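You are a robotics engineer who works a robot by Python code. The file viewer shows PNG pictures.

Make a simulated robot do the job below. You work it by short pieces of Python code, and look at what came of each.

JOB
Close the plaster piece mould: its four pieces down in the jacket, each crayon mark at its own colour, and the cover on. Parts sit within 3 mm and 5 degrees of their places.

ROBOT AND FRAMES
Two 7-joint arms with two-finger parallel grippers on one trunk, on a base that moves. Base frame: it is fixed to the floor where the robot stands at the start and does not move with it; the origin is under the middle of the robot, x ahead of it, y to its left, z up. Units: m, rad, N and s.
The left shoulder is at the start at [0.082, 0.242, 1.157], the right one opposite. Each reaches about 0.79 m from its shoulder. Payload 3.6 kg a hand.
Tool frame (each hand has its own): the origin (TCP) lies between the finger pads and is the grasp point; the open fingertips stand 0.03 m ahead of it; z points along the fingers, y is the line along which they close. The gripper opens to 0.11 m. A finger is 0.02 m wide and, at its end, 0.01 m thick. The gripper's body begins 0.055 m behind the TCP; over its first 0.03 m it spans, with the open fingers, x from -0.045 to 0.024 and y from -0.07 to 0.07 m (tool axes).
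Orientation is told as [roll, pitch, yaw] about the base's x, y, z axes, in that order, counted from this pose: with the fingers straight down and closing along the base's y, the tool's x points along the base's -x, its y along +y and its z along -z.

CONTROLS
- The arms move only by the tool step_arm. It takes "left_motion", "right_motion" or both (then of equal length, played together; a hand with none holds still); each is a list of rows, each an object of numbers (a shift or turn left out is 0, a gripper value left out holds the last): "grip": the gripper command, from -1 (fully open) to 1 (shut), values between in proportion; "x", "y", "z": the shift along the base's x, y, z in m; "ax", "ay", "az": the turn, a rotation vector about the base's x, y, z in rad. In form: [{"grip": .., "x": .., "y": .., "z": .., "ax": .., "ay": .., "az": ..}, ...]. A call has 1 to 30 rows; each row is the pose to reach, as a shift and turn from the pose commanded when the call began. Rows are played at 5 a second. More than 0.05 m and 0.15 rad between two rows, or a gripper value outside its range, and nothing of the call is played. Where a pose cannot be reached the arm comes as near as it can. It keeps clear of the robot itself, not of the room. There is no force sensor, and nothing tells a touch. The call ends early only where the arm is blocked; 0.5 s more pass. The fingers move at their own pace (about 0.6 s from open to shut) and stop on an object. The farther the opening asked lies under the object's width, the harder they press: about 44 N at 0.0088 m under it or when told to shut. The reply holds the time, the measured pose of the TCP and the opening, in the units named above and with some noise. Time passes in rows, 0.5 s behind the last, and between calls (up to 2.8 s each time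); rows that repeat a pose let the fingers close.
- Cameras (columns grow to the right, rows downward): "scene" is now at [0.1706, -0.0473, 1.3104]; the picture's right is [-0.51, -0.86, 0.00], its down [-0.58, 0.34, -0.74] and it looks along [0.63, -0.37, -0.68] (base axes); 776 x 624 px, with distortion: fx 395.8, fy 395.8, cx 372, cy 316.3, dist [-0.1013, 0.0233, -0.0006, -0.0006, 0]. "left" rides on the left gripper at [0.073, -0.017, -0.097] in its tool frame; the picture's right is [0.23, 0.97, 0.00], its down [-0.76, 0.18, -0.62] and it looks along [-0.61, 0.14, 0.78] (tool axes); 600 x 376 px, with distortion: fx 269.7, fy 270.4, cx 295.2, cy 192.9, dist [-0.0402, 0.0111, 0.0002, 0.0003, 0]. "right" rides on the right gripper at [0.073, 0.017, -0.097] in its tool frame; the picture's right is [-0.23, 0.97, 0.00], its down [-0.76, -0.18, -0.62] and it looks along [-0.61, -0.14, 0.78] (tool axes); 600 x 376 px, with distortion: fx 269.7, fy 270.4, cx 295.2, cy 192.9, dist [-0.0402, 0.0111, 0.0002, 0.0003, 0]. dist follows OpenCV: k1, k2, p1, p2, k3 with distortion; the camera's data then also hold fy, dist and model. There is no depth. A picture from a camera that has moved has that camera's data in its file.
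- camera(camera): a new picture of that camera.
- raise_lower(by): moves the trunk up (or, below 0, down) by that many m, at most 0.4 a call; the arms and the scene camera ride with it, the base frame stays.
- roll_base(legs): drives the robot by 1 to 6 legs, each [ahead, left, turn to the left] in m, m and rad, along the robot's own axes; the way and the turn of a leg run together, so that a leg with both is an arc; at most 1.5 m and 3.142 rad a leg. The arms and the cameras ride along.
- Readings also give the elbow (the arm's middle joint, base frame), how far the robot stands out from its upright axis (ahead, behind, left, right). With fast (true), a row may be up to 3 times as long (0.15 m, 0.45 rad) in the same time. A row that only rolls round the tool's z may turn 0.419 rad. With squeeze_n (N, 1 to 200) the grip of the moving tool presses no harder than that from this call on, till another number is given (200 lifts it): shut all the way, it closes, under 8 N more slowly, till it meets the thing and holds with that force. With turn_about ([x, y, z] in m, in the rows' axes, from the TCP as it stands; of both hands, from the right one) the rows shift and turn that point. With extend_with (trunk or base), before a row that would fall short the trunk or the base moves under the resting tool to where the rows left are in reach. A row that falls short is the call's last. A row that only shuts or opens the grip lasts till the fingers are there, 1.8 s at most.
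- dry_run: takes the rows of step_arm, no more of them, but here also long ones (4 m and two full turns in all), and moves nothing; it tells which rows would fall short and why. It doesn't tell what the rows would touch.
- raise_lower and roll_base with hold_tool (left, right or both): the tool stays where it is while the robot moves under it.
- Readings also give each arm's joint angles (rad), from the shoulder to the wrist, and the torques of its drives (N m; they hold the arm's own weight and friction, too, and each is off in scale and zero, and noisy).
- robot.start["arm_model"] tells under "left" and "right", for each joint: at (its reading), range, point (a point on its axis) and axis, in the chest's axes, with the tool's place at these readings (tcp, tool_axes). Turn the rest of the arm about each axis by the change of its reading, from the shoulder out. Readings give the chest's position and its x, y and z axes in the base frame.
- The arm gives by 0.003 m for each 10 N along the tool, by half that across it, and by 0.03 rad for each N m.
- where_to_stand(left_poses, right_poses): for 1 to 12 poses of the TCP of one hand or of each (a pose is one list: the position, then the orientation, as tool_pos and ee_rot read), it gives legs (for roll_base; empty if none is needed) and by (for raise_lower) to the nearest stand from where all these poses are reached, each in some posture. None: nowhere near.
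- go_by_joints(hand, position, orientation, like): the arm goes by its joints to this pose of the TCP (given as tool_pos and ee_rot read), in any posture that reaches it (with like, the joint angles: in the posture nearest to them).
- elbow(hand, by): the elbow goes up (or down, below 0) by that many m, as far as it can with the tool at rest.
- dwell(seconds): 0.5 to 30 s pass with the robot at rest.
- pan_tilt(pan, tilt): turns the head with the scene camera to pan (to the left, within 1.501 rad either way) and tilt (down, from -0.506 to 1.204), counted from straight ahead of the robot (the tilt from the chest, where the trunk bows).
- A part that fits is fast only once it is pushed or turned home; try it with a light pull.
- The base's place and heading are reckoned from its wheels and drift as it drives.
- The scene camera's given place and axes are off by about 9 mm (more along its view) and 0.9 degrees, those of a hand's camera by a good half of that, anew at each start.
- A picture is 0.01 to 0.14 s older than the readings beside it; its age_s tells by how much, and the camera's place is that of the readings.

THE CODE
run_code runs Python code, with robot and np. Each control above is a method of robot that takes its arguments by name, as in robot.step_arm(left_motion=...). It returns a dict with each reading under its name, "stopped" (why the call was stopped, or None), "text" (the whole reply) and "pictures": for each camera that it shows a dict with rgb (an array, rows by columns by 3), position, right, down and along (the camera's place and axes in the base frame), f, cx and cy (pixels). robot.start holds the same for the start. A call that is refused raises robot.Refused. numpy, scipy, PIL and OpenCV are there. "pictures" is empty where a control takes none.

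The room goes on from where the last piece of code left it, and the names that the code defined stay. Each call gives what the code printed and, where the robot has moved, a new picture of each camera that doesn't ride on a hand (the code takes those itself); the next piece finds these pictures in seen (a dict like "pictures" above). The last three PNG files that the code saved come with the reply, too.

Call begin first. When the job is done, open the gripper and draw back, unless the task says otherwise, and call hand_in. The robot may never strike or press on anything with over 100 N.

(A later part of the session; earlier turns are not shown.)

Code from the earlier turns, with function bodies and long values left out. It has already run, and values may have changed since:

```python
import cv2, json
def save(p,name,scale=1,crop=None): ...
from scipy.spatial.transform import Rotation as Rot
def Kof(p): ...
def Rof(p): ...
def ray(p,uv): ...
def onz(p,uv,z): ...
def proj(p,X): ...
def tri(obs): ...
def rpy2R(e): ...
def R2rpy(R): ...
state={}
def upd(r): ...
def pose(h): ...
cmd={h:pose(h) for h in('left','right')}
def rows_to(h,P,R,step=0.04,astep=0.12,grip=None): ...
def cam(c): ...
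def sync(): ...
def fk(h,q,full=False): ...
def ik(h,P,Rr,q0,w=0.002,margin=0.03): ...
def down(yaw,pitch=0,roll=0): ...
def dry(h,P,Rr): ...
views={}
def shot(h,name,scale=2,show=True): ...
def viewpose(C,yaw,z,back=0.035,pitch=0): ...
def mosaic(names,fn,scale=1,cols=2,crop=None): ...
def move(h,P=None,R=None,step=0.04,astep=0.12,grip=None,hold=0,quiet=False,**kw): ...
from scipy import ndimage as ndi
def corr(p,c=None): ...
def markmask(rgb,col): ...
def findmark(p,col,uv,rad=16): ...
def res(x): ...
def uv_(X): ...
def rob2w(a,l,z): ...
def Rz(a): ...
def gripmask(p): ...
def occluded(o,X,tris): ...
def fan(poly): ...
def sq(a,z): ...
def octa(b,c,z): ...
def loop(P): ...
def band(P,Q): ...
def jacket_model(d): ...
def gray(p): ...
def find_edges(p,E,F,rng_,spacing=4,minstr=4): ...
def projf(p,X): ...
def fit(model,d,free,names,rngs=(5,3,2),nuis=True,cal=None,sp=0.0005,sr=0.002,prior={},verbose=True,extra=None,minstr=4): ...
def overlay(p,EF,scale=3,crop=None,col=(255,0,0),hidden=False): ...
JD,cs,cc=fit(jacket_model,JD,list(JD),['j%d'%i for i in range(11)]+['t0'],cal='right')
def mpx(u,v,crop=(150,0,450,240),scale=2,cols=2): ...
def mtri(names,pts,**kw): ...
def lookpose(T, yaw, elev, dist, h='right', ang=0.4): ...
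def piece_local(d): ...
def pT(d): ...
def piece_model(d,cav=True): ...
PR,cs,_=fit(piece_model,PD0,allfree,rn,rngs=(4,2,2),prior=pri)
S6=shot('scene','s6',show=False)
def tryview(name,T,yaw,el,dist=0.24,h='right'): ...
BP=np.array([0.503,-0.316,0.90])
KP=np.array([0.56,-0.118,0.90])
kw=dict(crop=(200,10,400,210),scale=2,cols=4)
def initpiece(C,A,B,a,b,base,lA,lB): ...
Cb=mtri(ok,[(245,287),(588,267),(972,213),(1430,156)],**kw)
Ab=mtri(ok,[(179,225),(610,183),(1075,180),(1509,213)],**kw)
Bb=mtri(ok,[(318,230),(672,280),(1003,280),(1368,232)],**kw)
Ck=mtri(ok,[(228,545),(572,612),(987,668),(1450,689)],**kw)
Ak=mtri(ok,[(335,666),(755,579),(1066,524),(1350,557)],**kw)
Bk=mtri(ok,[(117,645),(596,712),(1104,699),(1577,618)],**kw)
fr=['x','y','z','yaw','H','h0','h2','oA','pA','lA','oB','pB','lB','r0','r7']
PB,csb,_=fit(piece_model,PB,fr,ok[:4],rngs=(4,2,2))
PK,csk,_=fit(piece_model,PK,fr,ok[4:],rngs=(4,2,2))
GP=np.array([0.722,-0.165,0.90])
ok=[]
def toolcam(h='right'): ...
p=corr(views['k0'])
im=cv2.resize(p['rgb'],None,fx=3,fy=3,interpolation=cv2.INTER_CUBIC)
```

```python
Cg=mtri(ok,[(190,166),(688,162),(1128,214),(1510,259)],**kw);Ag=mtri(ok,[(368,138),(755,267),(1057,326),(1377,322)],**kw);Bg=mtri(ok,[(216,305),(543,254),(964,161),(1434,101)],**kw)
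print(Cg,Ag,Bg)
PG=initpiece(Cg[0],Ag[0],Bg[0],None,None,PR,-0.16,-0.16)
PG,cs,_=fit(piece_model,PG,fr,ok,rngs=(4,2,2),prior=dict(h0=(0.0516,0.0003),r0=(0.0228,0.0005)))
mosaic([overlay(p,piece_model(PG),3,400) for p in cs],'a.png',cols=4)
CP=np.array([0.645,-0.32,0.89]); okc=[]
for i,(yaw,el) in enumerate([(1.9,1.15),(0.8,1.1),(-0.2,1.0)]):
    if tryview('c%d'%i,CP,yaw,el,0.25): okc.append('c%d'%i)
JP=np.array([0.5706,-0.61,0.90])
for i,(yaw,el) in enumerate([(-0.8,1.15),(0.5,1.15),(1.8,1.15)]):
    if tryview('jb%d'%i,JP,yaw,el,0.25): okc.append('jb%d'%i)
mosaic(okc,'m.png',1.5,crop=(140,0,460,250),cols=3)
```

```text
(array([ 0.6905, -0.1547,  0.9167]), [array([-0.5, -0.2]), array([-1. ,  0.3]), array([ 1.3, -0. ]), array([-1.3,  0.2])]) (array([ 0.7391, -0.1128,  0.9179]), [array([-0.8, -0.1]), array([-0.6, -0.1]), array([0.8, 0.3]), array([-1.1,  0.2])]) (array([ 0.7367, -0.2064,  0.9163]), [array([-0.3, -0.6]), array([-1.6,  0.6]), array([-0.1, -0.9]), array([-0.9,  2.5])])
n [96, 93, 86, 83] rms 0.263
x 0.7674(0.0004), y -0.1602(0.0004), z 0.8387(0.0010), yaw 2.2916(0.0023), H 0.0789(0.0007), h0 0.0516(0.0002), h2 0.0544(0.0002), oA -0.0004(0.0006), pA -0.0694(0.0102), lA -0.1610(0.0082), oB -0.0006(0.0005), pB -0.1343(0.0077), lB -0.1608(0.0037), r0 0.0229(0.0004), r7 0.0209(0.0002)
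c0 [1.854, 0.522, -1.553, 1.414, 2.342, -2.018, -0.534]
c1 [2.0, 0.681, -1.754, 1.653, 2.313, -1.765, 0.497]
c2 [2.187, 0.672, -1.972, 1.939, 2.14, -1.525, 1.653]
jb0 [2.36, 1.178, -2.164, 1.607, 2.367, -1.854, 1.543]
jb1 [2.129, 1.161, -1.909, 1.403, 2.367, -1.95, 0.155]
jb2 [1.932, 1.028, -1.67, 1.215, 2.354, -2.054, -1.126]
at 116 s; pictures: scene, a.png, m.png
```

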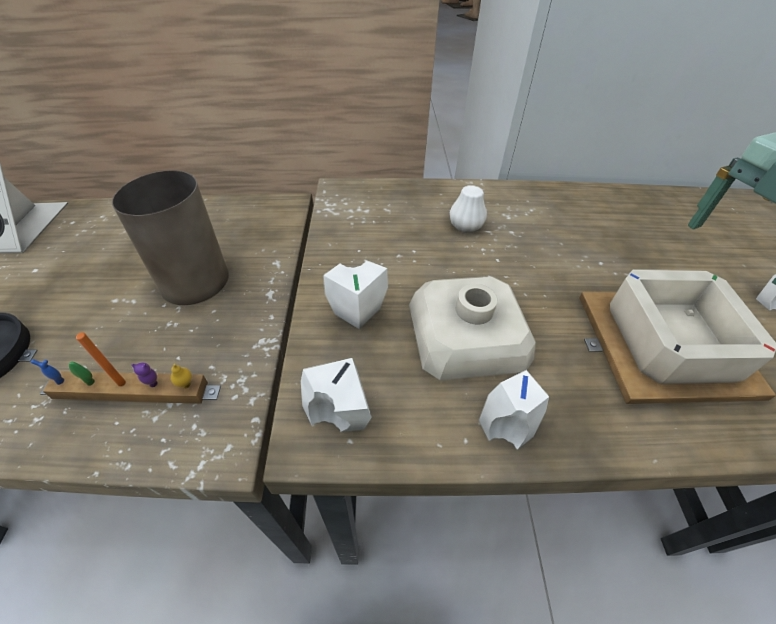

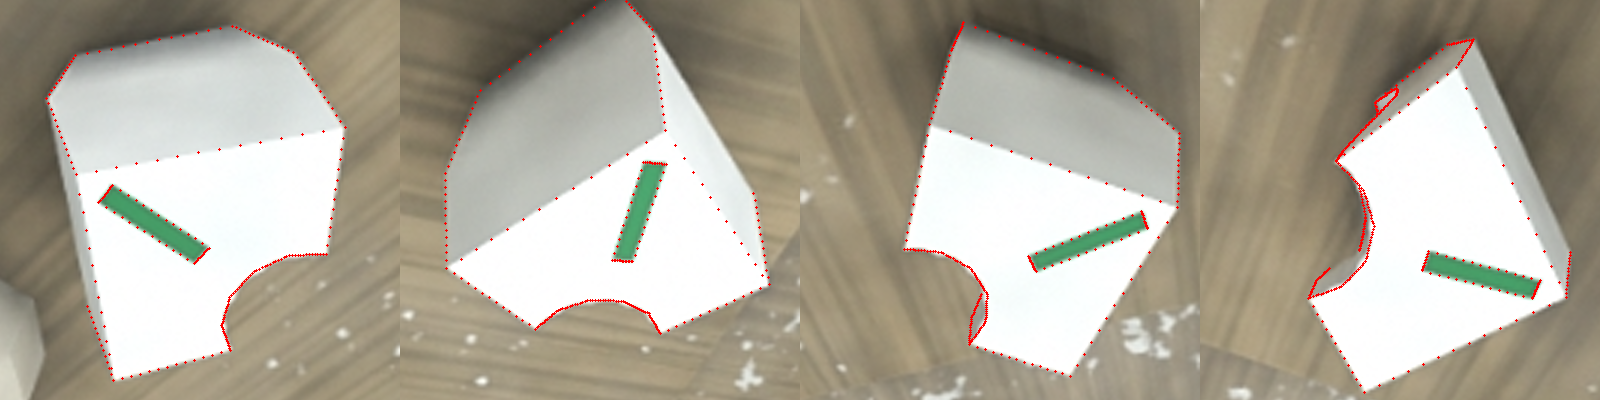

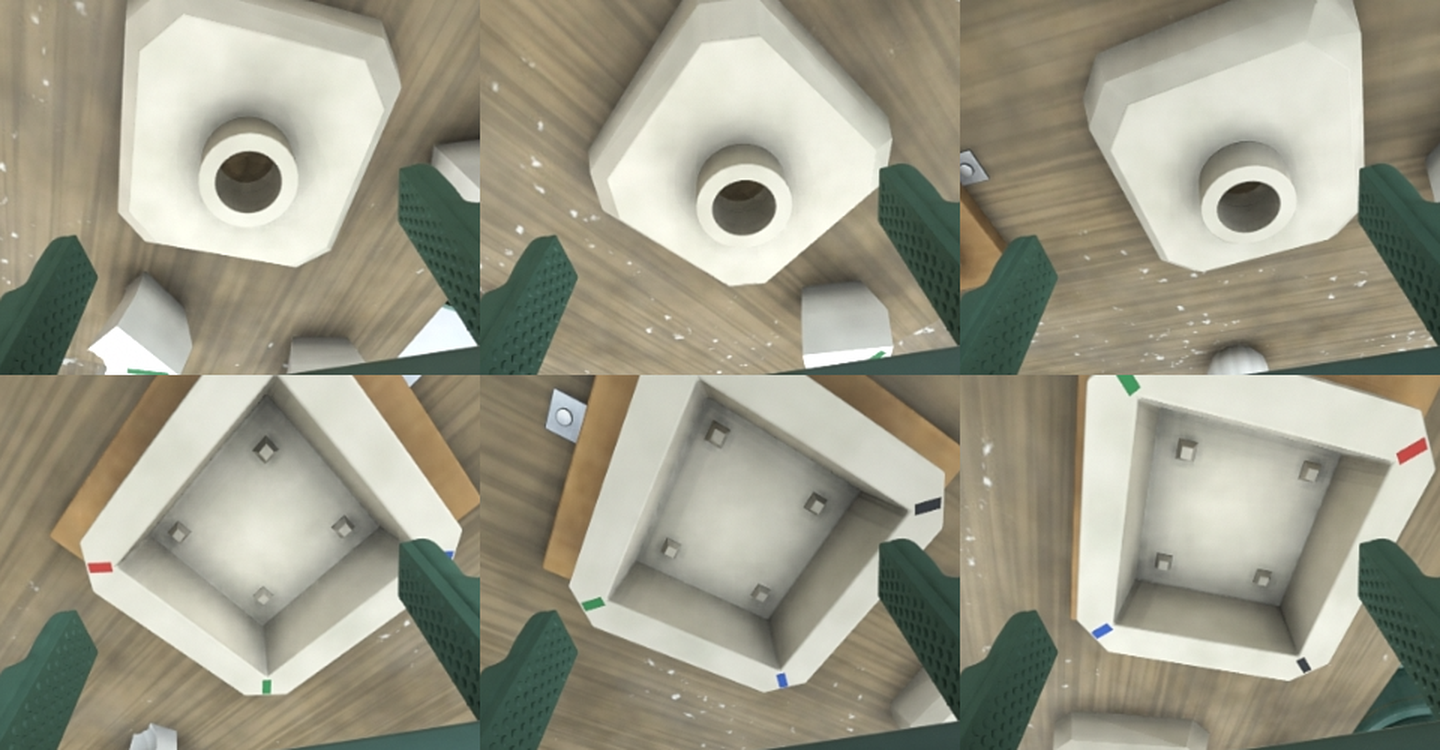

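```python
JB=dict(JD)
JB,cs,_=fit(jacket_model,JB,['x','y','yaw','zr'],['jb0','jb1','jb2'],rngs=(8,4,2)) 
JB['zf']=JB['zr']-0.046
TAU=0.243
def gcmd(w): return float(np.clip(1-2*w/0.11,-1,1))
def grasp_local(d,sgn,w=0.0586,t=0.021,th=np.pi/4,tau=TAU):
    e=np.array([np.cos(th),np.sin(th),0]); up=np.array([0,0,1.])
    z=e*np.sin(tau)-up*np.cos(tau); n=e*np.cos(tau)+up*np.sin(tau)
    C=np.array([d['h2'],d['h2'],d['H']]); C=e*(C@e)+up*d['H']
    P=C+(t-0.03)*z-n*w/2; y=sgn*n
    return P,np.array([np.cross(y,z),y,z]).T
def grasp_world(d,sgn,**k):
    P,Rr=grasp_local(d,sgn,**k); Rm,c=pT(d); return Rm@P+c,Rm@Rr
def settle(h,P,R,n=2,tol=0.0006,rtol=0.004,**kw):
    for i in range(n):
        pp,QQ=pose(h); e=P-pp; er=Rot.from_matrix(R@QQ.T).as_rotvec()
        if np.linalg.norm(e)<tol and np.linalg.norm(er)<rtol: break
        assert np.linalg.norm(e)<0.008,e
        cmd[h]=(pp,QQ); move(h,P,R,hold=1,quiet=True,**kw)
    pp,QQ=pose(h); print('settled err mm',((pp-P)*1000).round(1),Rot.from_matrix(QQ@R.T).as_rotvec().round(4),'w',state[h+'_width'])
Pg,Rg=grasp_world(PB,-1); print(Pg,R2rpy(Rg))
r=move('right',[0.52,-0.40,1.06],Rg,grip=gcmd(0.080))
r=move('right',Pg-0.055*Rg[:,2],Rg,hold=1); settle('right',Pg-0.055*Rg[:,2],Rg)
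print(state['right_joint angles'])
p=shot('right','b_pre',show=False)
PB2,cs,_=fit(piece_model,PB,['x','y','z','yaw'],['b_pre'],rngs=(6,3,2),nuis=False)
print([PB[k] for k in('x','y','z','yaw')])
save(overlay(cs[0],piece_model(PB2),2),'a.png')
```

```text
n [364, 389, 388] rms 0.335
x 0.5702(0.0003), y -0.6138(0.0003), yaw -0.2042(0.0013), zr 0.9209(0.0002)
[ 0.5048 -0.3137  0.9188] [-0.243   0.      1.0407]
right pos [ 0.5167 -0.4033  1.0613] rpy [-0.238  0.     1.041] err [-3.3 -3.3  1.3] [0.0025 0.0043 0.0003] w 0.0801
right pos [ 0.4912 -0.3095  0.9727] rpy [-0.238  0.     1.041] err [-2.1716 -2.447   0.5216] [0.0025 0.0043 0.0003] w 0.0801
settled err mm [-0.6  1.1 -1.7] [-0.0009  0.0005 -0.0007] w 0.0801
[2.093, 0.726, -1.93, 2.388, 1.93, -1.669, 0.918]
n [10] rms 0.234
x 0.4769(0.0024), y -0.2781(0.0019), z 0.8214(0.0082), yaw -1.4952(0.0988)
[np.float64(0.46492888237774116), np.float64(-0.29038313624458734), np.float64(0.8382971860115962), np.float64(-1.3155228083836459)]
at 122 s; pictures: scene, a.png
```

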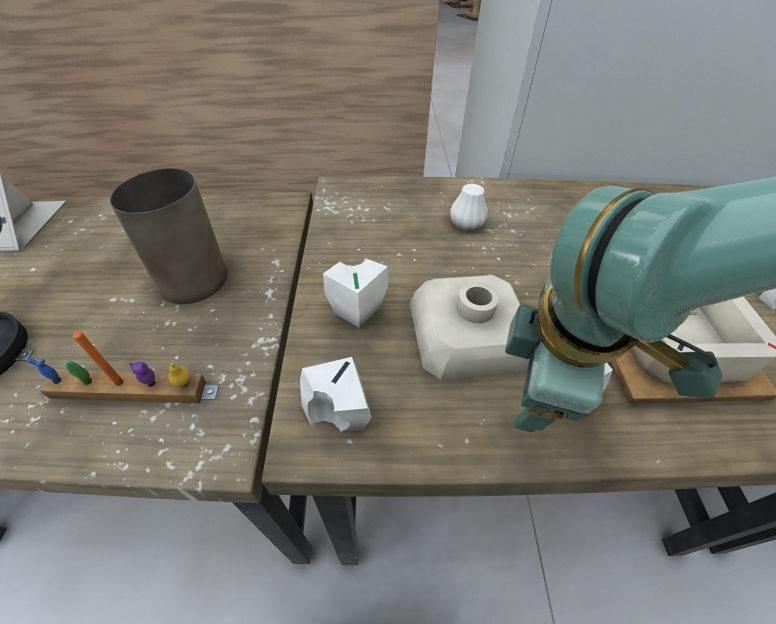

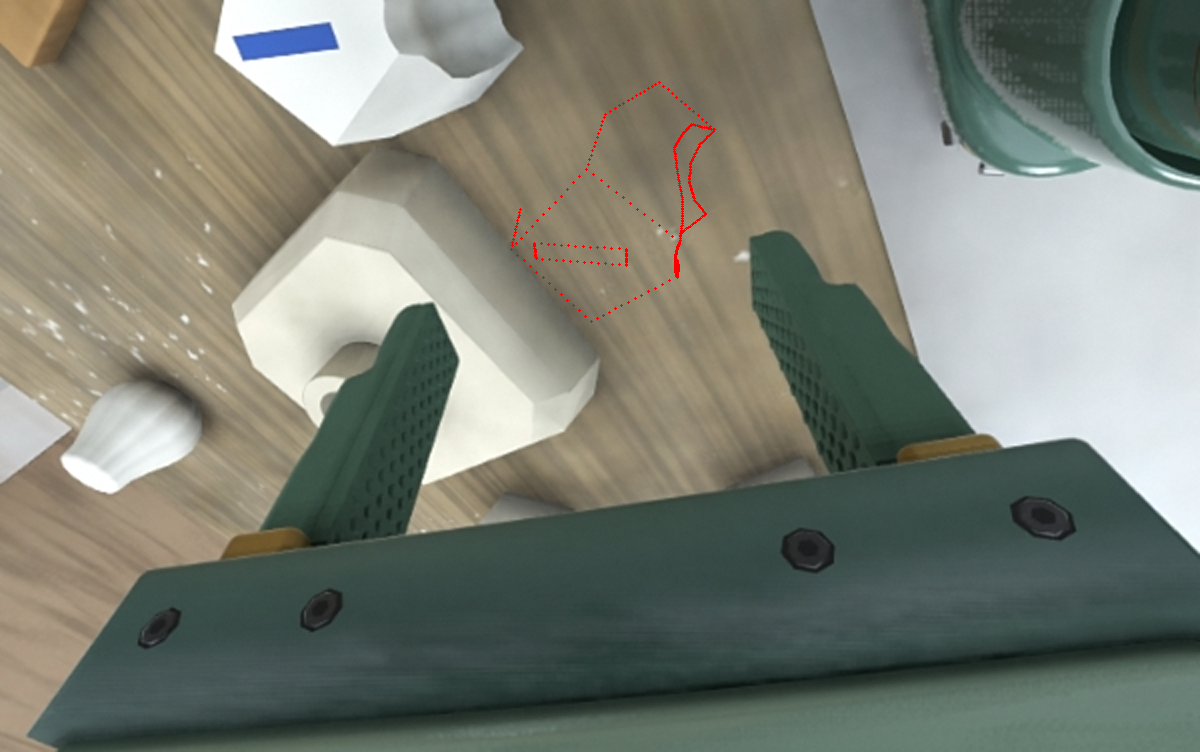

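```python
p=corr(views['b_pre'])
print('mark now',onz(p,(286/2,41/2),0.917),'knob projects at',proj(p,[0.648,-0.322,0.915])*2,'vase',proj(p,[0.905,-0.41,0.87])*2)
r=move('right',cmd['right'][0]+[0,0,0.09])
r=move('right',[0.52,-0.52,1.08],down(1.0),hold=1)
p=shot('right','chk')
```

```text
mark now [ 0.5284 -0.4102  0.917 ] knob projects at [[357.3198 408.9309]] vase [[143.3269 421.8024]]
right pos [ 0.4932 -0.3065  1.0604] rpy [-0.243 -0.001  1.04 ] err [-0.1716  0.553  -1.7784] [ 0.0009 -0.0005 -0.0007] w 0.0801
right pos [ 0.5206 -0.519   1.081 ] rpy [-0.004 -0.002  1.006] err [0.6 1.  1. ] [-0.0005 -0.0044  0.006 ] w 0.0801
at 125 s; pictures: scene, chk.png
```

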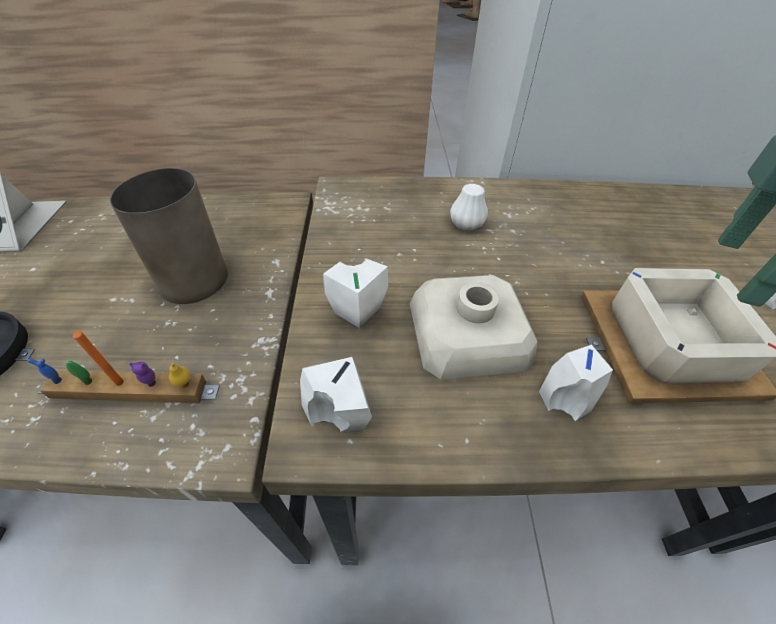

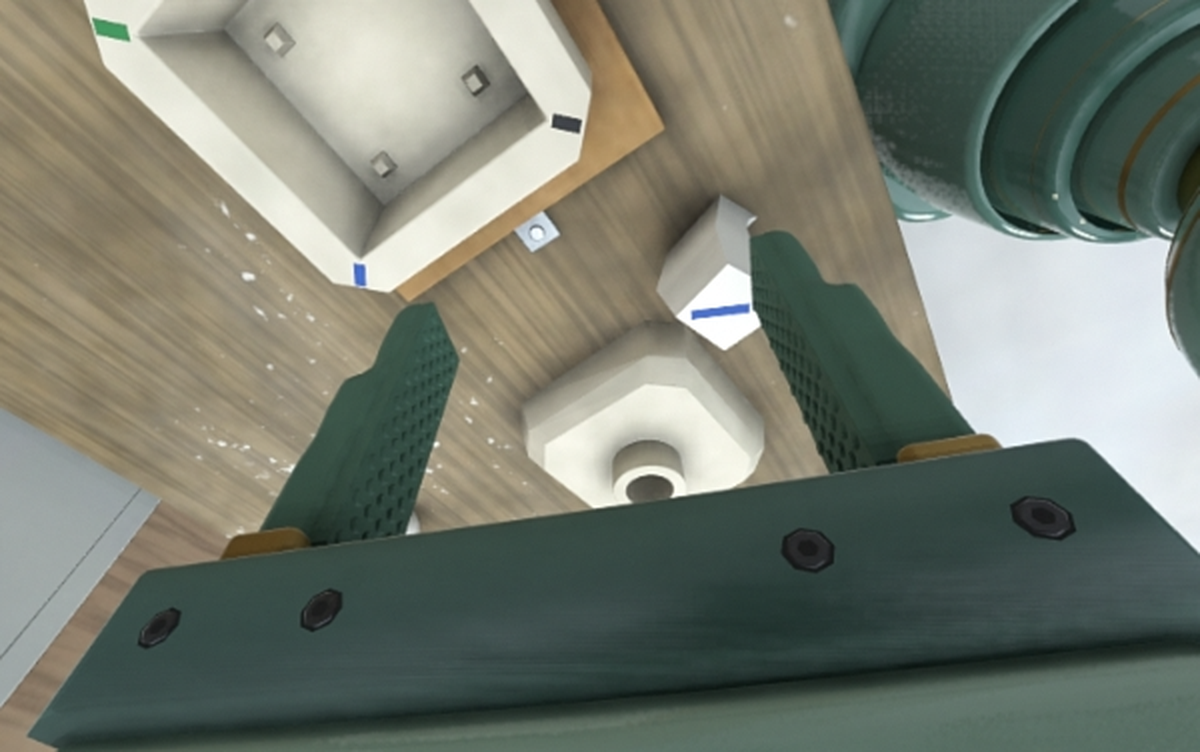

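```python
def from_mark(d,p,col,guess,rad=60):
    # pose of an upright piece from its mark in one view; guess gives the side of the corner
    m=markmask(p['rgb'],col); lab,n=ndi.label(m); Rm,c=pT(guess)
    uv=proj(p,Rm@np.array([0.0367,0.0367,d['H']])+c)[0]; best=None
    for i in range(1,n+1):
        ys,xs=np.nonzero(lab==i)
        if 30<len(ys)<2500:
            ds=np.hypot(xs.mean()-uv[0],ys.mean()-uv[1])
            if ds<rad and(best is None or ds<best[0]): best=(ds,xs,ys)
    if best is None: return None
    X=np.array([onz(p,(x,y),guess['z']+d['H']) for x,y in zip(best[1],best[2])])[:,:2]
    mid=X.mean(0); u,s_,vt=np.linalg.svd(X-mid); e=vt[0]
    if e@[np.cos(guess['yaw']+np.pi/4),np.sin(guess['yaw']+np.pi/4)]<0: e=-e
    o=dict(guess); o['yaw']=np.arctan2(e[1],e[0])-np.pi/4; o['x'],o['y']=mid-e*0.0518
    return o
BP=np.array([0.52,-0.405,0.90]); ok=[]
for i,(yaw,el) in enumerate([(2.0,1.1),(0.0,1.1),(1.0,1.1)]):
    if tryview('bb%d'%i,BP,yaw,el,0.23): ok.append('bb%d'%i)
g=dict(PB); g['x']+=0.018; g['y']-=0.09
g=from_mark(PB,corr(views[ok[-1]]),'blue',g); print(g['x'],g['y'],g['yaw'])
PB2,cs,_=fit(piece_model,g,['x','y','z','yaw'],ok,rngs=(6,3,2))
mosaic([overlay(p,piece_model(PB2),3,400) for p in cs],'a.png',cols=3)
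```

```text
bb0 [1.946, 0.993, -1.682, 1.92, 2.379, -1.902, -0.67]
bb1 [2.222, 1.119, -1.979, 2.211, 2.218, -1.716, 1.372]
bb2 [2.068, 1.105, -1.827, 2.054, 2.285, -1.77, 0.278]
0.487813742962241 -0.3772487985407071 -1.4253106941962204
n [90, 107, 104] rms 0.289
x 0.4871(0.0004), y -0.3778(0.0004), z 0.8395(0.0004), yaw -1.4310(0.0032)
at 134 s; pictures: scene, a.png
```

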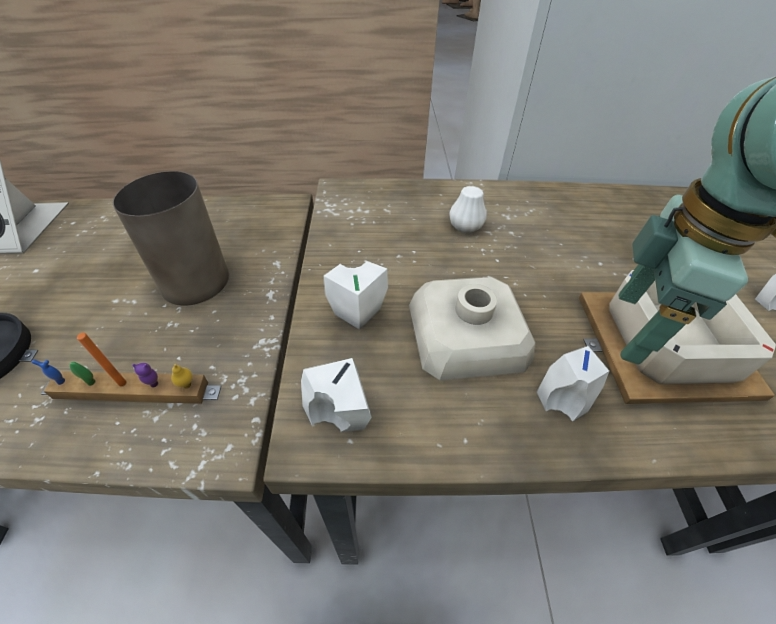

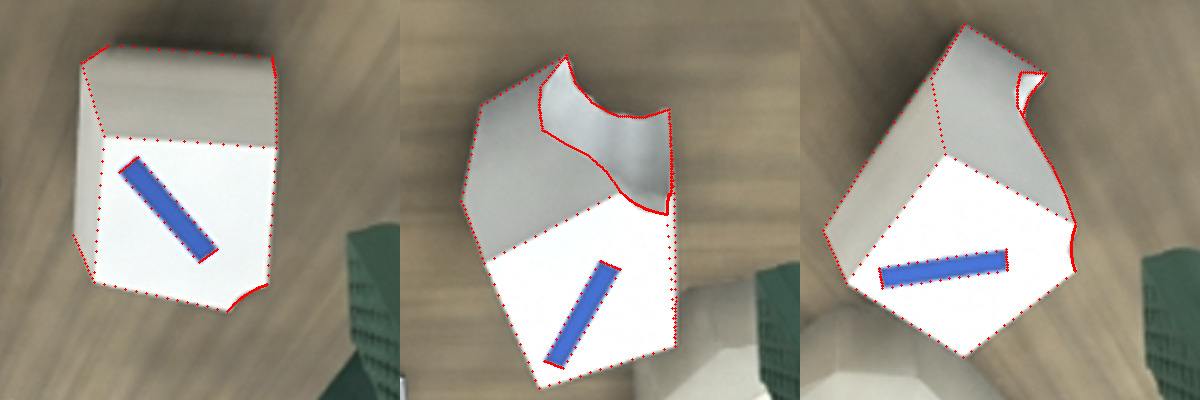

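```python
PB=PB2
def pregrasp(d,sgn,name,**k):
    Pg,Rg=grasp_world(d,sgn,**k)
    move('right',Pg-0.085*Rg[:,2],Rg,grip=gcmd(0.080),quiet=True)
    move('right',Pg-0.055*Rg[:,2],Rg,step=0.015,hold=1,quiet=True); settle('right',Pg-0.055*Rg[:,2],Rg)
    p=shot('right',name,show=False)
    d2,cs,_=fit(piece_model,d,['x','y','yaw'],[name],rngs=(6,3,2),nuis=False)
    print('was',[round(float(d[k]),4) for k in('x','y','z','yaw')],state['right_joint angles'])
    save(overlay(cs[0],piece_model(d2),2),'a.png'); return d2
PBp=pregrasp(PB,-1,'b_pre')
```

```text
settled err mm [-0.4 -1.   3. ] [-0.0016 -0.0038 -0.0032] w 0.0801
n [115] rms 0.312
x 0.4884(0.0001), y -0.3788(0.0002), yaw -1.4286(0.0043)
was [0.4871, -0.3778, 0.8395, -1.431] [2.023, 1.007, -1.902, 2.286, 1.909, -1.731, 0.693]
at 137 s; pictures: scene, a.png
```

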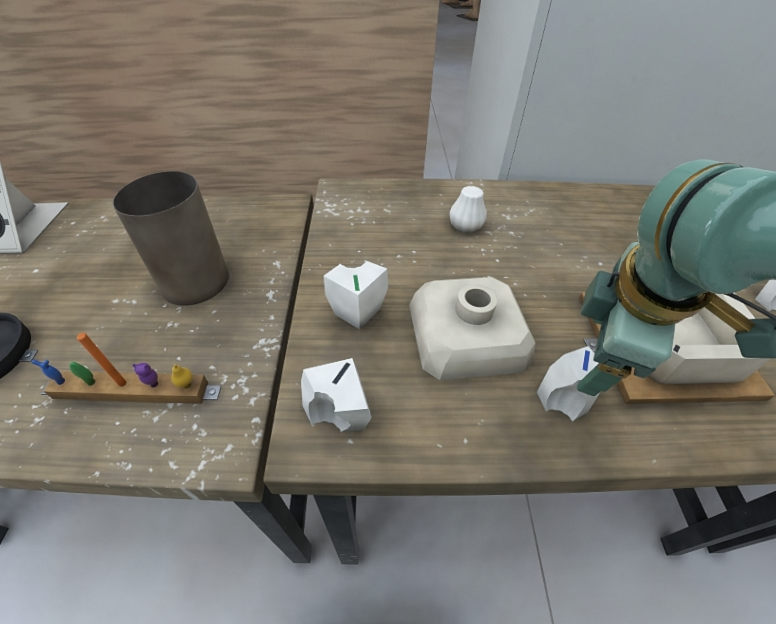

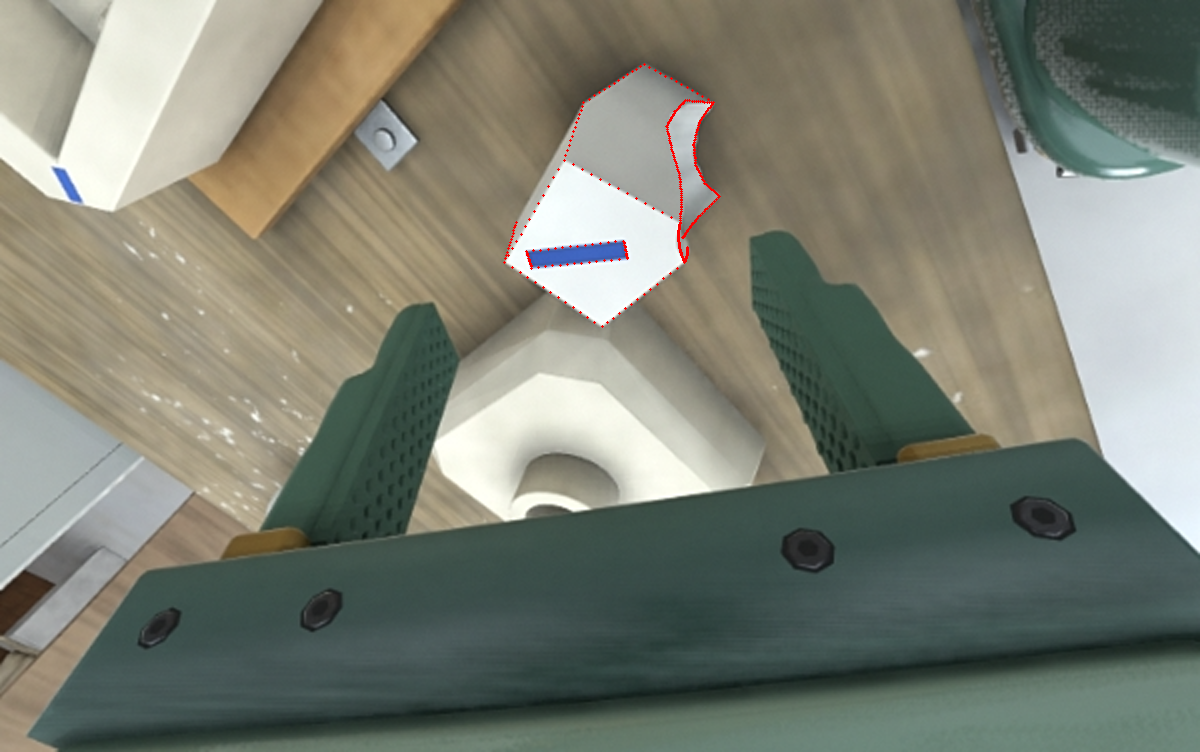

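```python
for i in range(4):
    r=upd(robot.dwell(seconds=0.5)); print(((pose('right')[0]-cmd['right'][0])*1000).round(1),state['right_ee_rot'],state['chest position'])
for dz in(-0.002,-0.002,-0.002,0.002):
    move('right',cmd['right'][0]+[0,0,dz],hold=2,quiet=True); print(((pose('right')[0]-cmd['right'][0])*1000).round(1),state['right_ee_rot'],state['chest position'])
```

```text
[-0.4 -1.   3. ] [-0.247, -0.001, 0.922] [0.2074, -0.08, 1.1643]
[-0.7 -0.9  2.6] [-0.238, 0.003, 0.926] [0.2074, -0.08, 1.1643]
[-0.6 -0.8  2.6] [-0.238, 0.003, 0.926] [0.2074, -0.08, 1.1643]
[-0.7 -0.8  2.6] [-0.238, 0.004, 0.922] [0.2074, -0.08, 1.1643]
[-0.1  0.8  1.7] [-0.238, 0.004, 0.922] [0.2074, -0.08, 1.1643]
[1.  0.3 1.3] [-0.238, 0.004, 0.922] [0.2074, -0.08, 1.1643]
[ 0.8 -1.3  1. ] [-0.237, 0.004, 0.925] [0.2074, -0.0801, 1.1643]
[1.1 1.1 1.9] [-0.239, 0.004, 0.922] [0.2074, -0.0801, 1.1643]
at 142 s; pictures: scene
```

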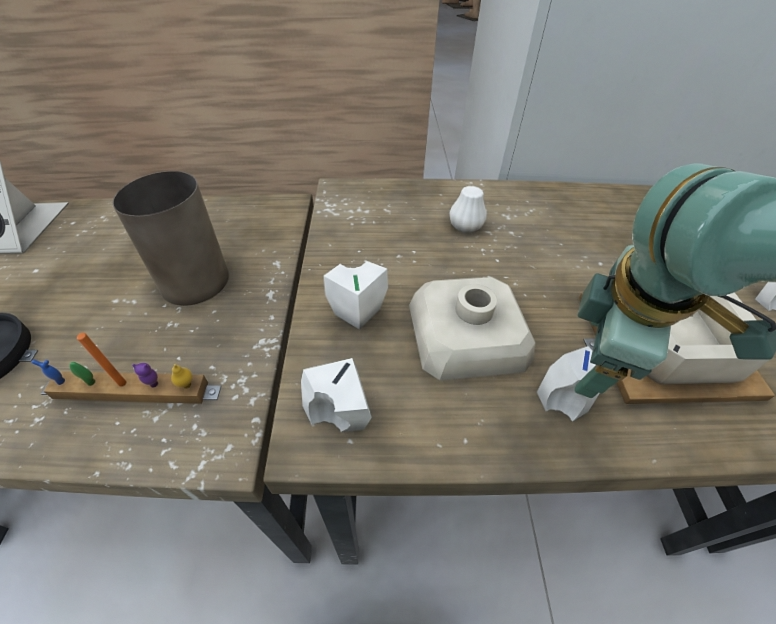

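```python
def settle(h,P,R,n=3,tol=0.0011,rtol=0.008,gain=0.6,**kw):
    for i in range(n):
        pp,QQ=pose(h); e=P-pp; er=Rot.from_matrix(R@QQ.T).as_rotvec()
        if np.linalg.norm(e)<tol and np.linalg.norm(er)<rtol: break
        assert np.linalg.norm(e)<0.008,e
        cmd[h]=(P-gain*e,Rot.from_rotvec(-gain*er).as_matrix()@R); move(h,P,R,hold=1,quiet=True,**kw)
    pp,QQ=pose(h); print('settled err mm',((pp-P)*1000).round(1),Rot.from_matrix(QQ@R.T).as_rotvec().round(4),'w',state[h+'_width'])
def descend(d,sgn,name,**k):
    Pg,Rg=grasp_world(d,sgn,**k)
    move('right',Pg-0.04*Rg[:,2],Rg,step=0.01,quiet=True)
    move('right',Pg,Rg,step=0.008,hold=1,quiet=True); settle('right',Pg,Rg)
    p=shot('right',name,show=False)
    d2,cs,_=fit(piece_model,d,['x','y','z','yaw'],[name],rngs=(6,3,2),nuis=False)
    print('was',[round(float(d[k]),4) for k in('x','y','z','yaw')])
    save(overlay(cs[0],piece_model(d2),2),'a.png'); return d2
PBd=descend(PBp,-1,'b_dn')
```

```text
settled err mm [ 1.2 -1.1 -0.2] [-0.0012 -0.0016 -0.0036] w 0.0801
n [165] rms 0.381
x 0.4874(0.0001), y -0.3771(0.0001), z 0.8403(0.0001), yaw -1.4283(0.0028)
was [0.4884, -0.3788, 0.8395, -1.4286]
at 146 s; pictures: scene, a.png
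```

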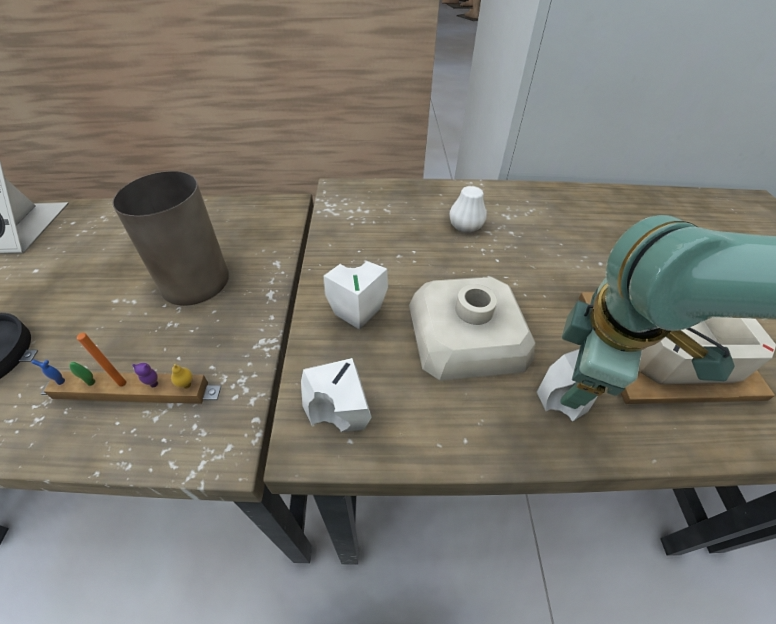

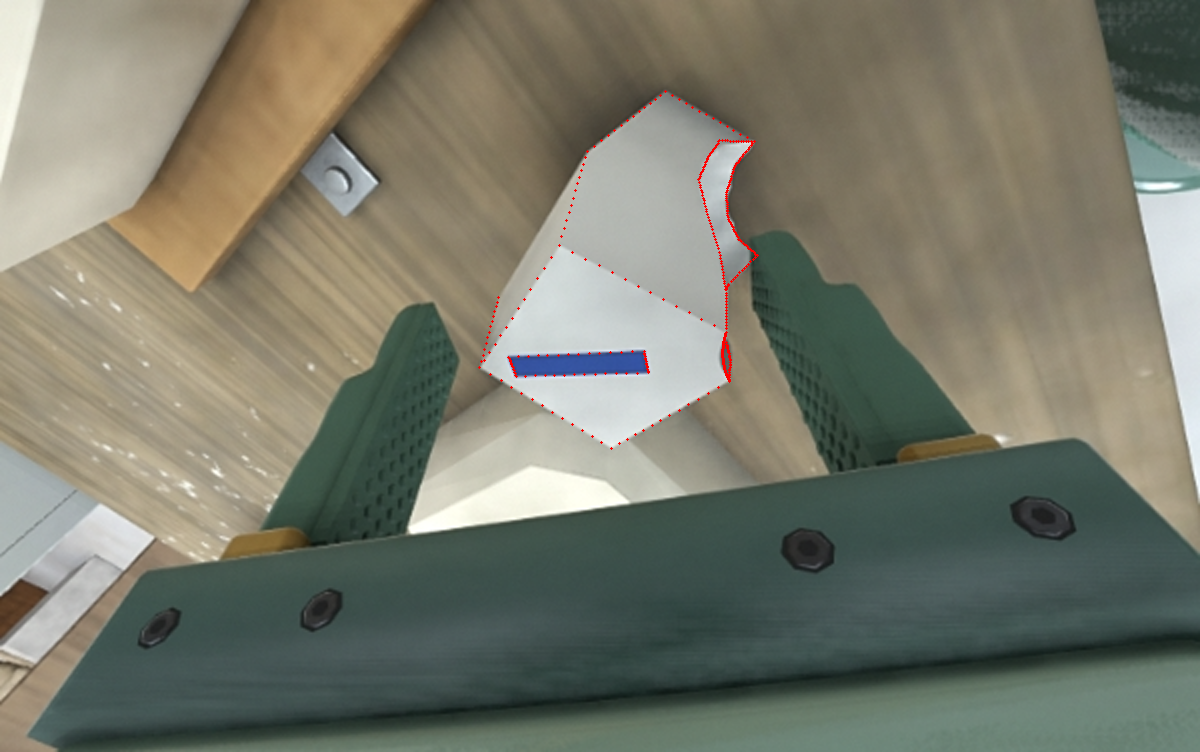

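```python
def gripper(h,ws,**kw):
    rows=[dict(grip=float(gcmd(w))) for w in ws]
    r=upd(robot.step_arm(**{h+'_motion':rows},**kw)); print('w',state[h+'_width'],r['stopped']); return r
six=['x','y','z','yaw','rx','ry']
def inhand(d,name,guess=None,rngs=(5,3,2),show=True):
    p=shot('right',name,show=False)
    d2,cs,_=fit(piece_model,d,six,[name],rngs=rngs,nuis=False)
    if show: save(overlay(cs[0],piece_model(d2),2),name+'.png')
    Rm,c=pT(d2); tp,tR=pose('right'); rel=(tR.T@Rm,tR.T@(c-tp))
    return d2,rel
def carried(d,rel):
    tp,tR=pose('right'); Rm=tR@rel[0]; c=tp+tR@rel[1]; o=dict(d)
    yaw=np.arctan2(Rm[1,0]-Rm[0,1],Rm[0,0]+Rm[1,1]); rv=Rot.from_matrix(Rz(-yaw)@Rm).as_rotvec()
    o.update(x=c[0],y=c[1],z=c[2],yaw=yaw,rx=rv[0],ry=rv[1]); return o
Pg,Rg=grasp_world(PBd,-1); move('right',Pg,Rg,hold=1); settle('right',Pg,Rg)
gripper('right',[0.072,0.066,0.062,0.058,0.054,0.05,0.0,0.0],squeeze_n=25)
d2,rel=inhand(PBd,'b_gr'); print(pose('right')[0]-Pg)
```

```text
right pos [ 0.5239 -0.4062  0.9214] rpy [-0.248  0.001  0.926] err [-0.4363 -1.405   0.6233] [-0.0038 -0.0034 -0.0019] w 0.0801
settled err mm [-1.   0.1  0.1] [-0.0016  0.0012  0.0001] w 0.0801
w 0.0572 None
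n [152] rms 0.361
x 0.4855(0.0002), y -0.3767(0.0001), z 0.8399(0.0002), yaw -1.4360(0.0039), rx -0.0027(0.0017), ry -0.0024(0.0025)
[-0.001   0.0005  0.0006]
at 150 s; pictures: scene, b_gr.png
```

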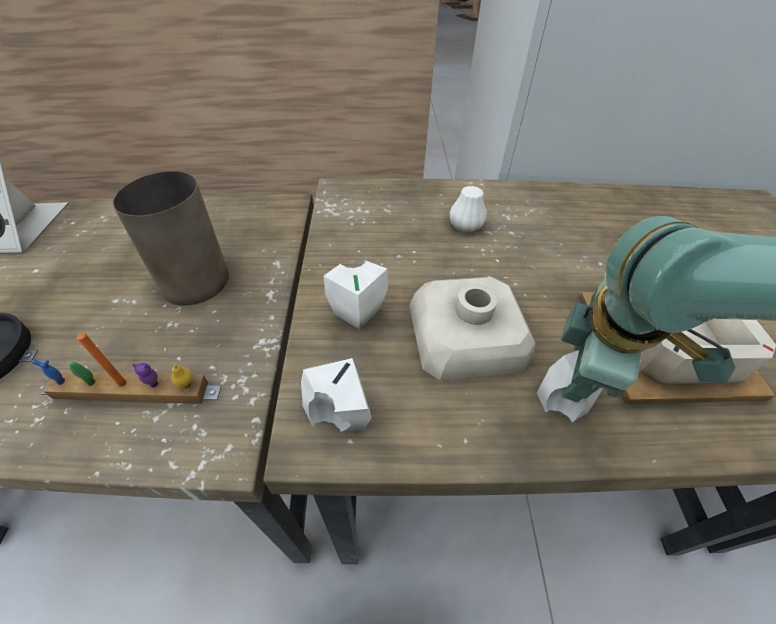

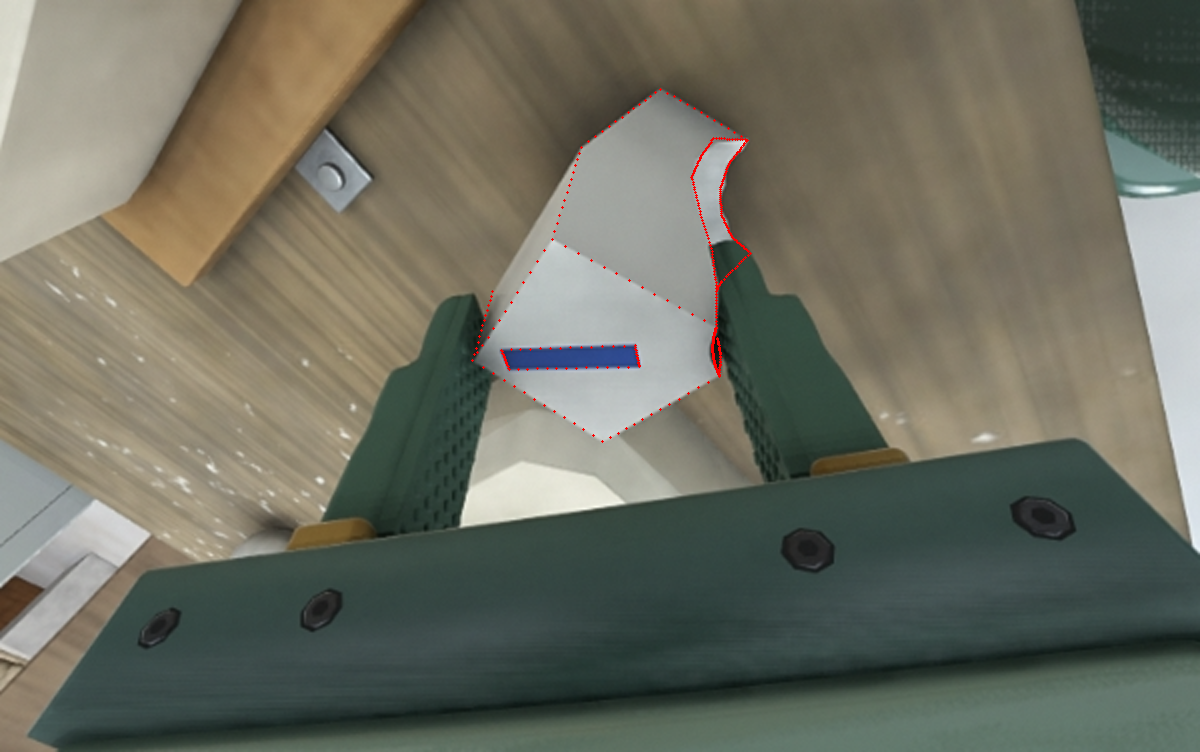

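```python
def reldiff(a,b): 
    print('rel change: rot',Rot.from_matrix(b[0]@a[0].T).as_rotvec().round(4),'mid-point mm',(((b[0]-a[0])@[0.03,0.03,0.04]+b[1]-a[1])*1000).round(1))
move('right',cmd['right'][0]+[0,0,0.02],step=0.005,hold=3)
d3,rel2=inhand(carried(d2,rel),'b_up'); reldiff(rel,rel2)
r=upd(robot.dwell(seconds=2))
d3,rel3=inhand(carried(d2,rel2),'b_up'); reldiff(rel2,rel3)
```

```text
right pos [ 0.5244 -0.4047  0.9397] rpy [-0.246  0.004  0.93 ] err [ 0.0637  0.095  -1.0767] [-0.005  -0.      0.0021] w 0.0572
n [148] rms 0.362
x 0.4872(0.0002), y -0.3771(0.0001), z 0.8602(0.0002), yaw -1.4391(0.0040), rx -0.0010(0.0018), ry -0.0021(0.0025)
rel change: rot [0.0009 0.0013 0.0029] mid-point mm [-0.1 -1.  -1.9]
n [158] rms 0.353
x 0.4871(0.0002), y -0.3771(0.0001), z 0.8601(0.0002), yaw -1.4385(0.0036), rx -0.0013(0.0018), ry -0.0015(0.0025)
rel change: rot [-0.0006 -0.0004 -0.0005] mid-point mm [ 0.1 -0.  -0.1]
at 153 s; pictures: scene, b_up.png
```

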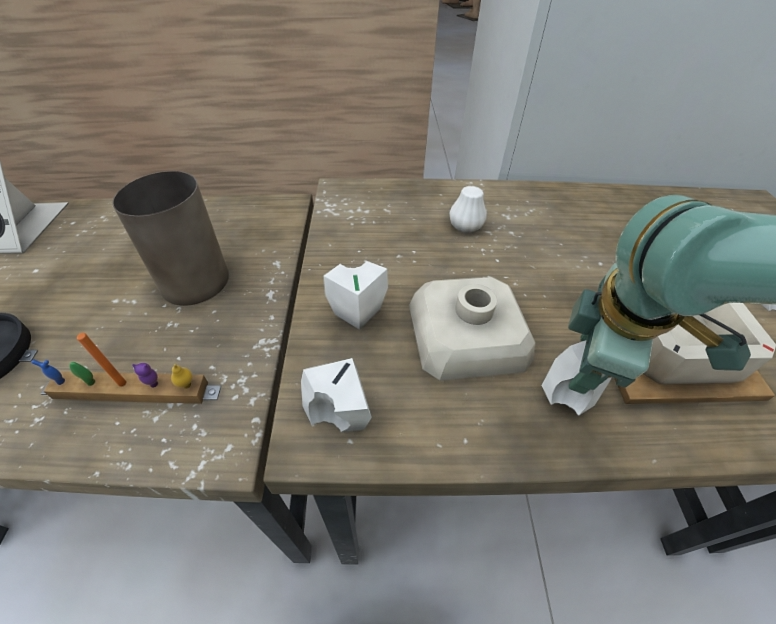

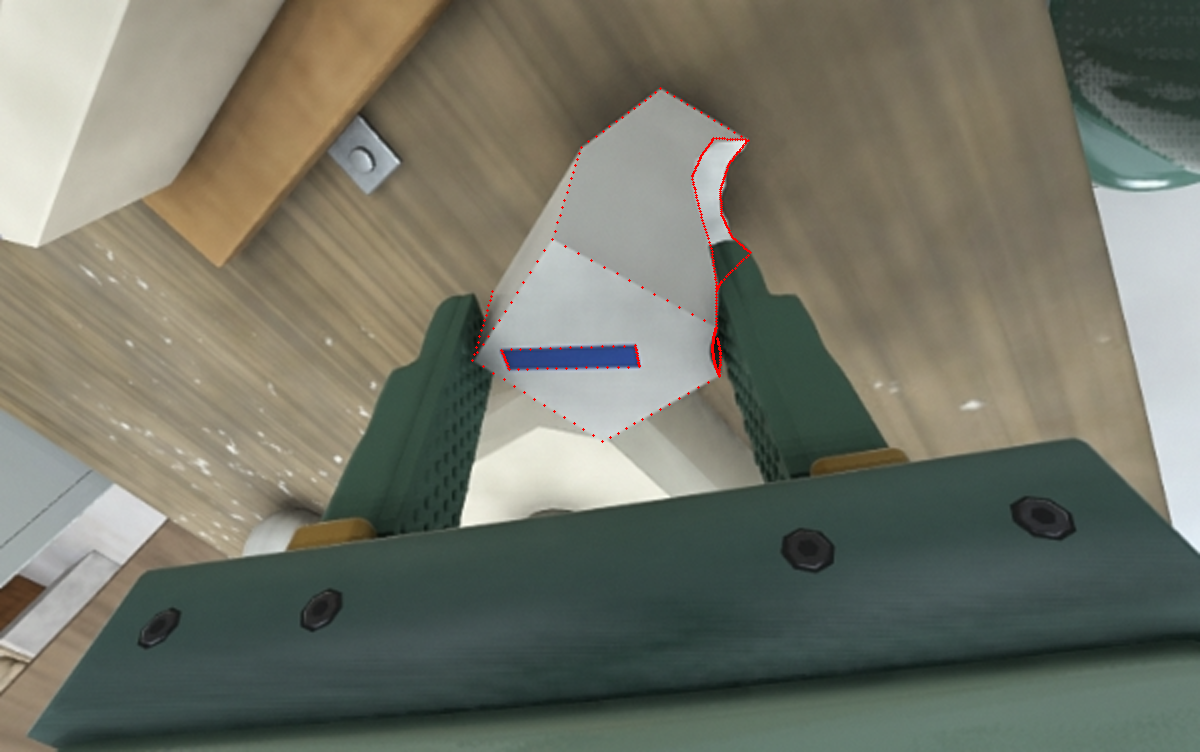

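```python
QN=dict(blue=0,black=1,red=2,green=3)
def target(d,J,col,dz=0,off=(0,0)):
    o=dict(d); yaw=J['yaw']+QN[col]*np.pi/2; c=Rz(yaw)@np.array([off[0],off[1],0])
    o.update(x=J['x']+c[0],y=J['y']+c[1],z=J['zr']-0.046+dz,yaw=yaw,rx=0,ry=0); return o
def hand_for(t,rel):
    Rm,c=pT(t); tR=Rm@rel[0].T; return c-tR@rel[1],tR
def jacket_full(d):
    E,F=jacket_model(d); Rm=Rz(d['yaw']);c=np.array([d['x'],d['y'],0]); Ex=[]
    for k in range(4):
        Q=Rz(k*np.pi/2+np.pi/4); Ex+=loop(np.array([[0.0877,0.003,d['zr']],[0.1015,0.003,d['zr']],[0.1015,-0.003,d['zr']],[0.0877,-0.003,d['zr']]])@Q.T)
    return np.vstack([E,np.array(Ex)@Rm.T+c]),F
def jm(d):
    d=dict(d); d['zf']=d['zr']-0.046; return jacket_model(d)
placed={}
def measure(d,col,name,J,rngs=(4,2,2),show=True,jfree=('x','y','zr','yaw')):
    p=shot('right',name,show=False)
    PF=[piece_model(target(v,J,k))[1] for k,v in placed.items() if k!=col]
    d2,cs,_=fit(piece_model,d,six,[name],rngs=rngs,nuis=False,extra=np.vstack([jm(J)[1]]+PF),verbose=False)
    J2,cs,_=fit(jm,J,list(jfree),[name],rngs=(5,3,2),nuis=False,extra=np.vstack([piece_model(d2)[1]]+PF),verbose=False)
    t=target(d2,J2,col); Rm,c=pT(d2); Rt,ct=pT(t); b=np.array([0.033,0.033,0])
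    eb=Rt.T@(Rm@b+c-Rt@b-ct); b[2]=0.078; et=Rt.T@(Rm@b+c-Rt@b-ct)
    print('jacket',[round(float(J2[k]),4) for k in('x','y','zr','yaw')],'| piece-frame offset mm: foot',(eb*1000).round(1),'top',(et*1000).round(1),'rot deg',np.degrees(Rot.from_matrix(Rt.T@Rm).as_rotvec()).round(1))
    if show:
        E1,F1=piece_model(d2);E2,F2=jm(J2); save(overlay(cs[0],(np.vstack([E1,E2]),np.vstack([F1,F2]+PF)),2),name+'.png')
    return d2,J2
rel=rel3
move('right',cmd['right'][0]+[0,0,0.10],step=0.02)
P,Rr=hand_for(target(PB,JB,'blue',0.085,(-0.005,-0.005)),rel); print(dry('right',P,Rr))
move('right',P,Rr,step=0.025,astep=0.1)
P,Rr=hand_for(target(PB,JB,'blue',0.055,(-0.005,-0.005)),rel)
move('right',P,Rr,step=0.01,hold=2); print(state['right_joint angles'])
dm,Jm=measure(carried(PB,rel),'blue','b_ov',JB)
```

```text
right pos [ 0.5243 -0.4032  1.041 ] rpy [-0.246  0.006  0.93 ] err [-0.0363  1.595   0.2233] [-0.0066  0.0012  0.0021] w 0.0572
every row is in reach
right pos [ 0.604  -0.5909  1.0368] rpy [-0.241  0.002  2.165] err [ 1.3358  0.7945 -2.4823] [-0.0027  0.0041  0.0007] w 0.057
right pos [ 0.6025 -0.592   1.0092] rpy [-0.241  0.002  2.163] err [-0.1642 -0.3055 -0.0823] [-0.0027  0.0041 -0.0013] w 0.057
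[1.801, 1.145, -1.553, 1.454, 2.224, -1.717, -1.532]
jacket [0.57, -0.6131, 0.9212, -0.2027] | piece-frame offset mm: foot [-3.7 -4.1 51.9] top [-3.4 -3.8 51.9] rot deg [-0.2  0.2 -0. ]
at 159 s; pictures: scene, b_ov.png
```

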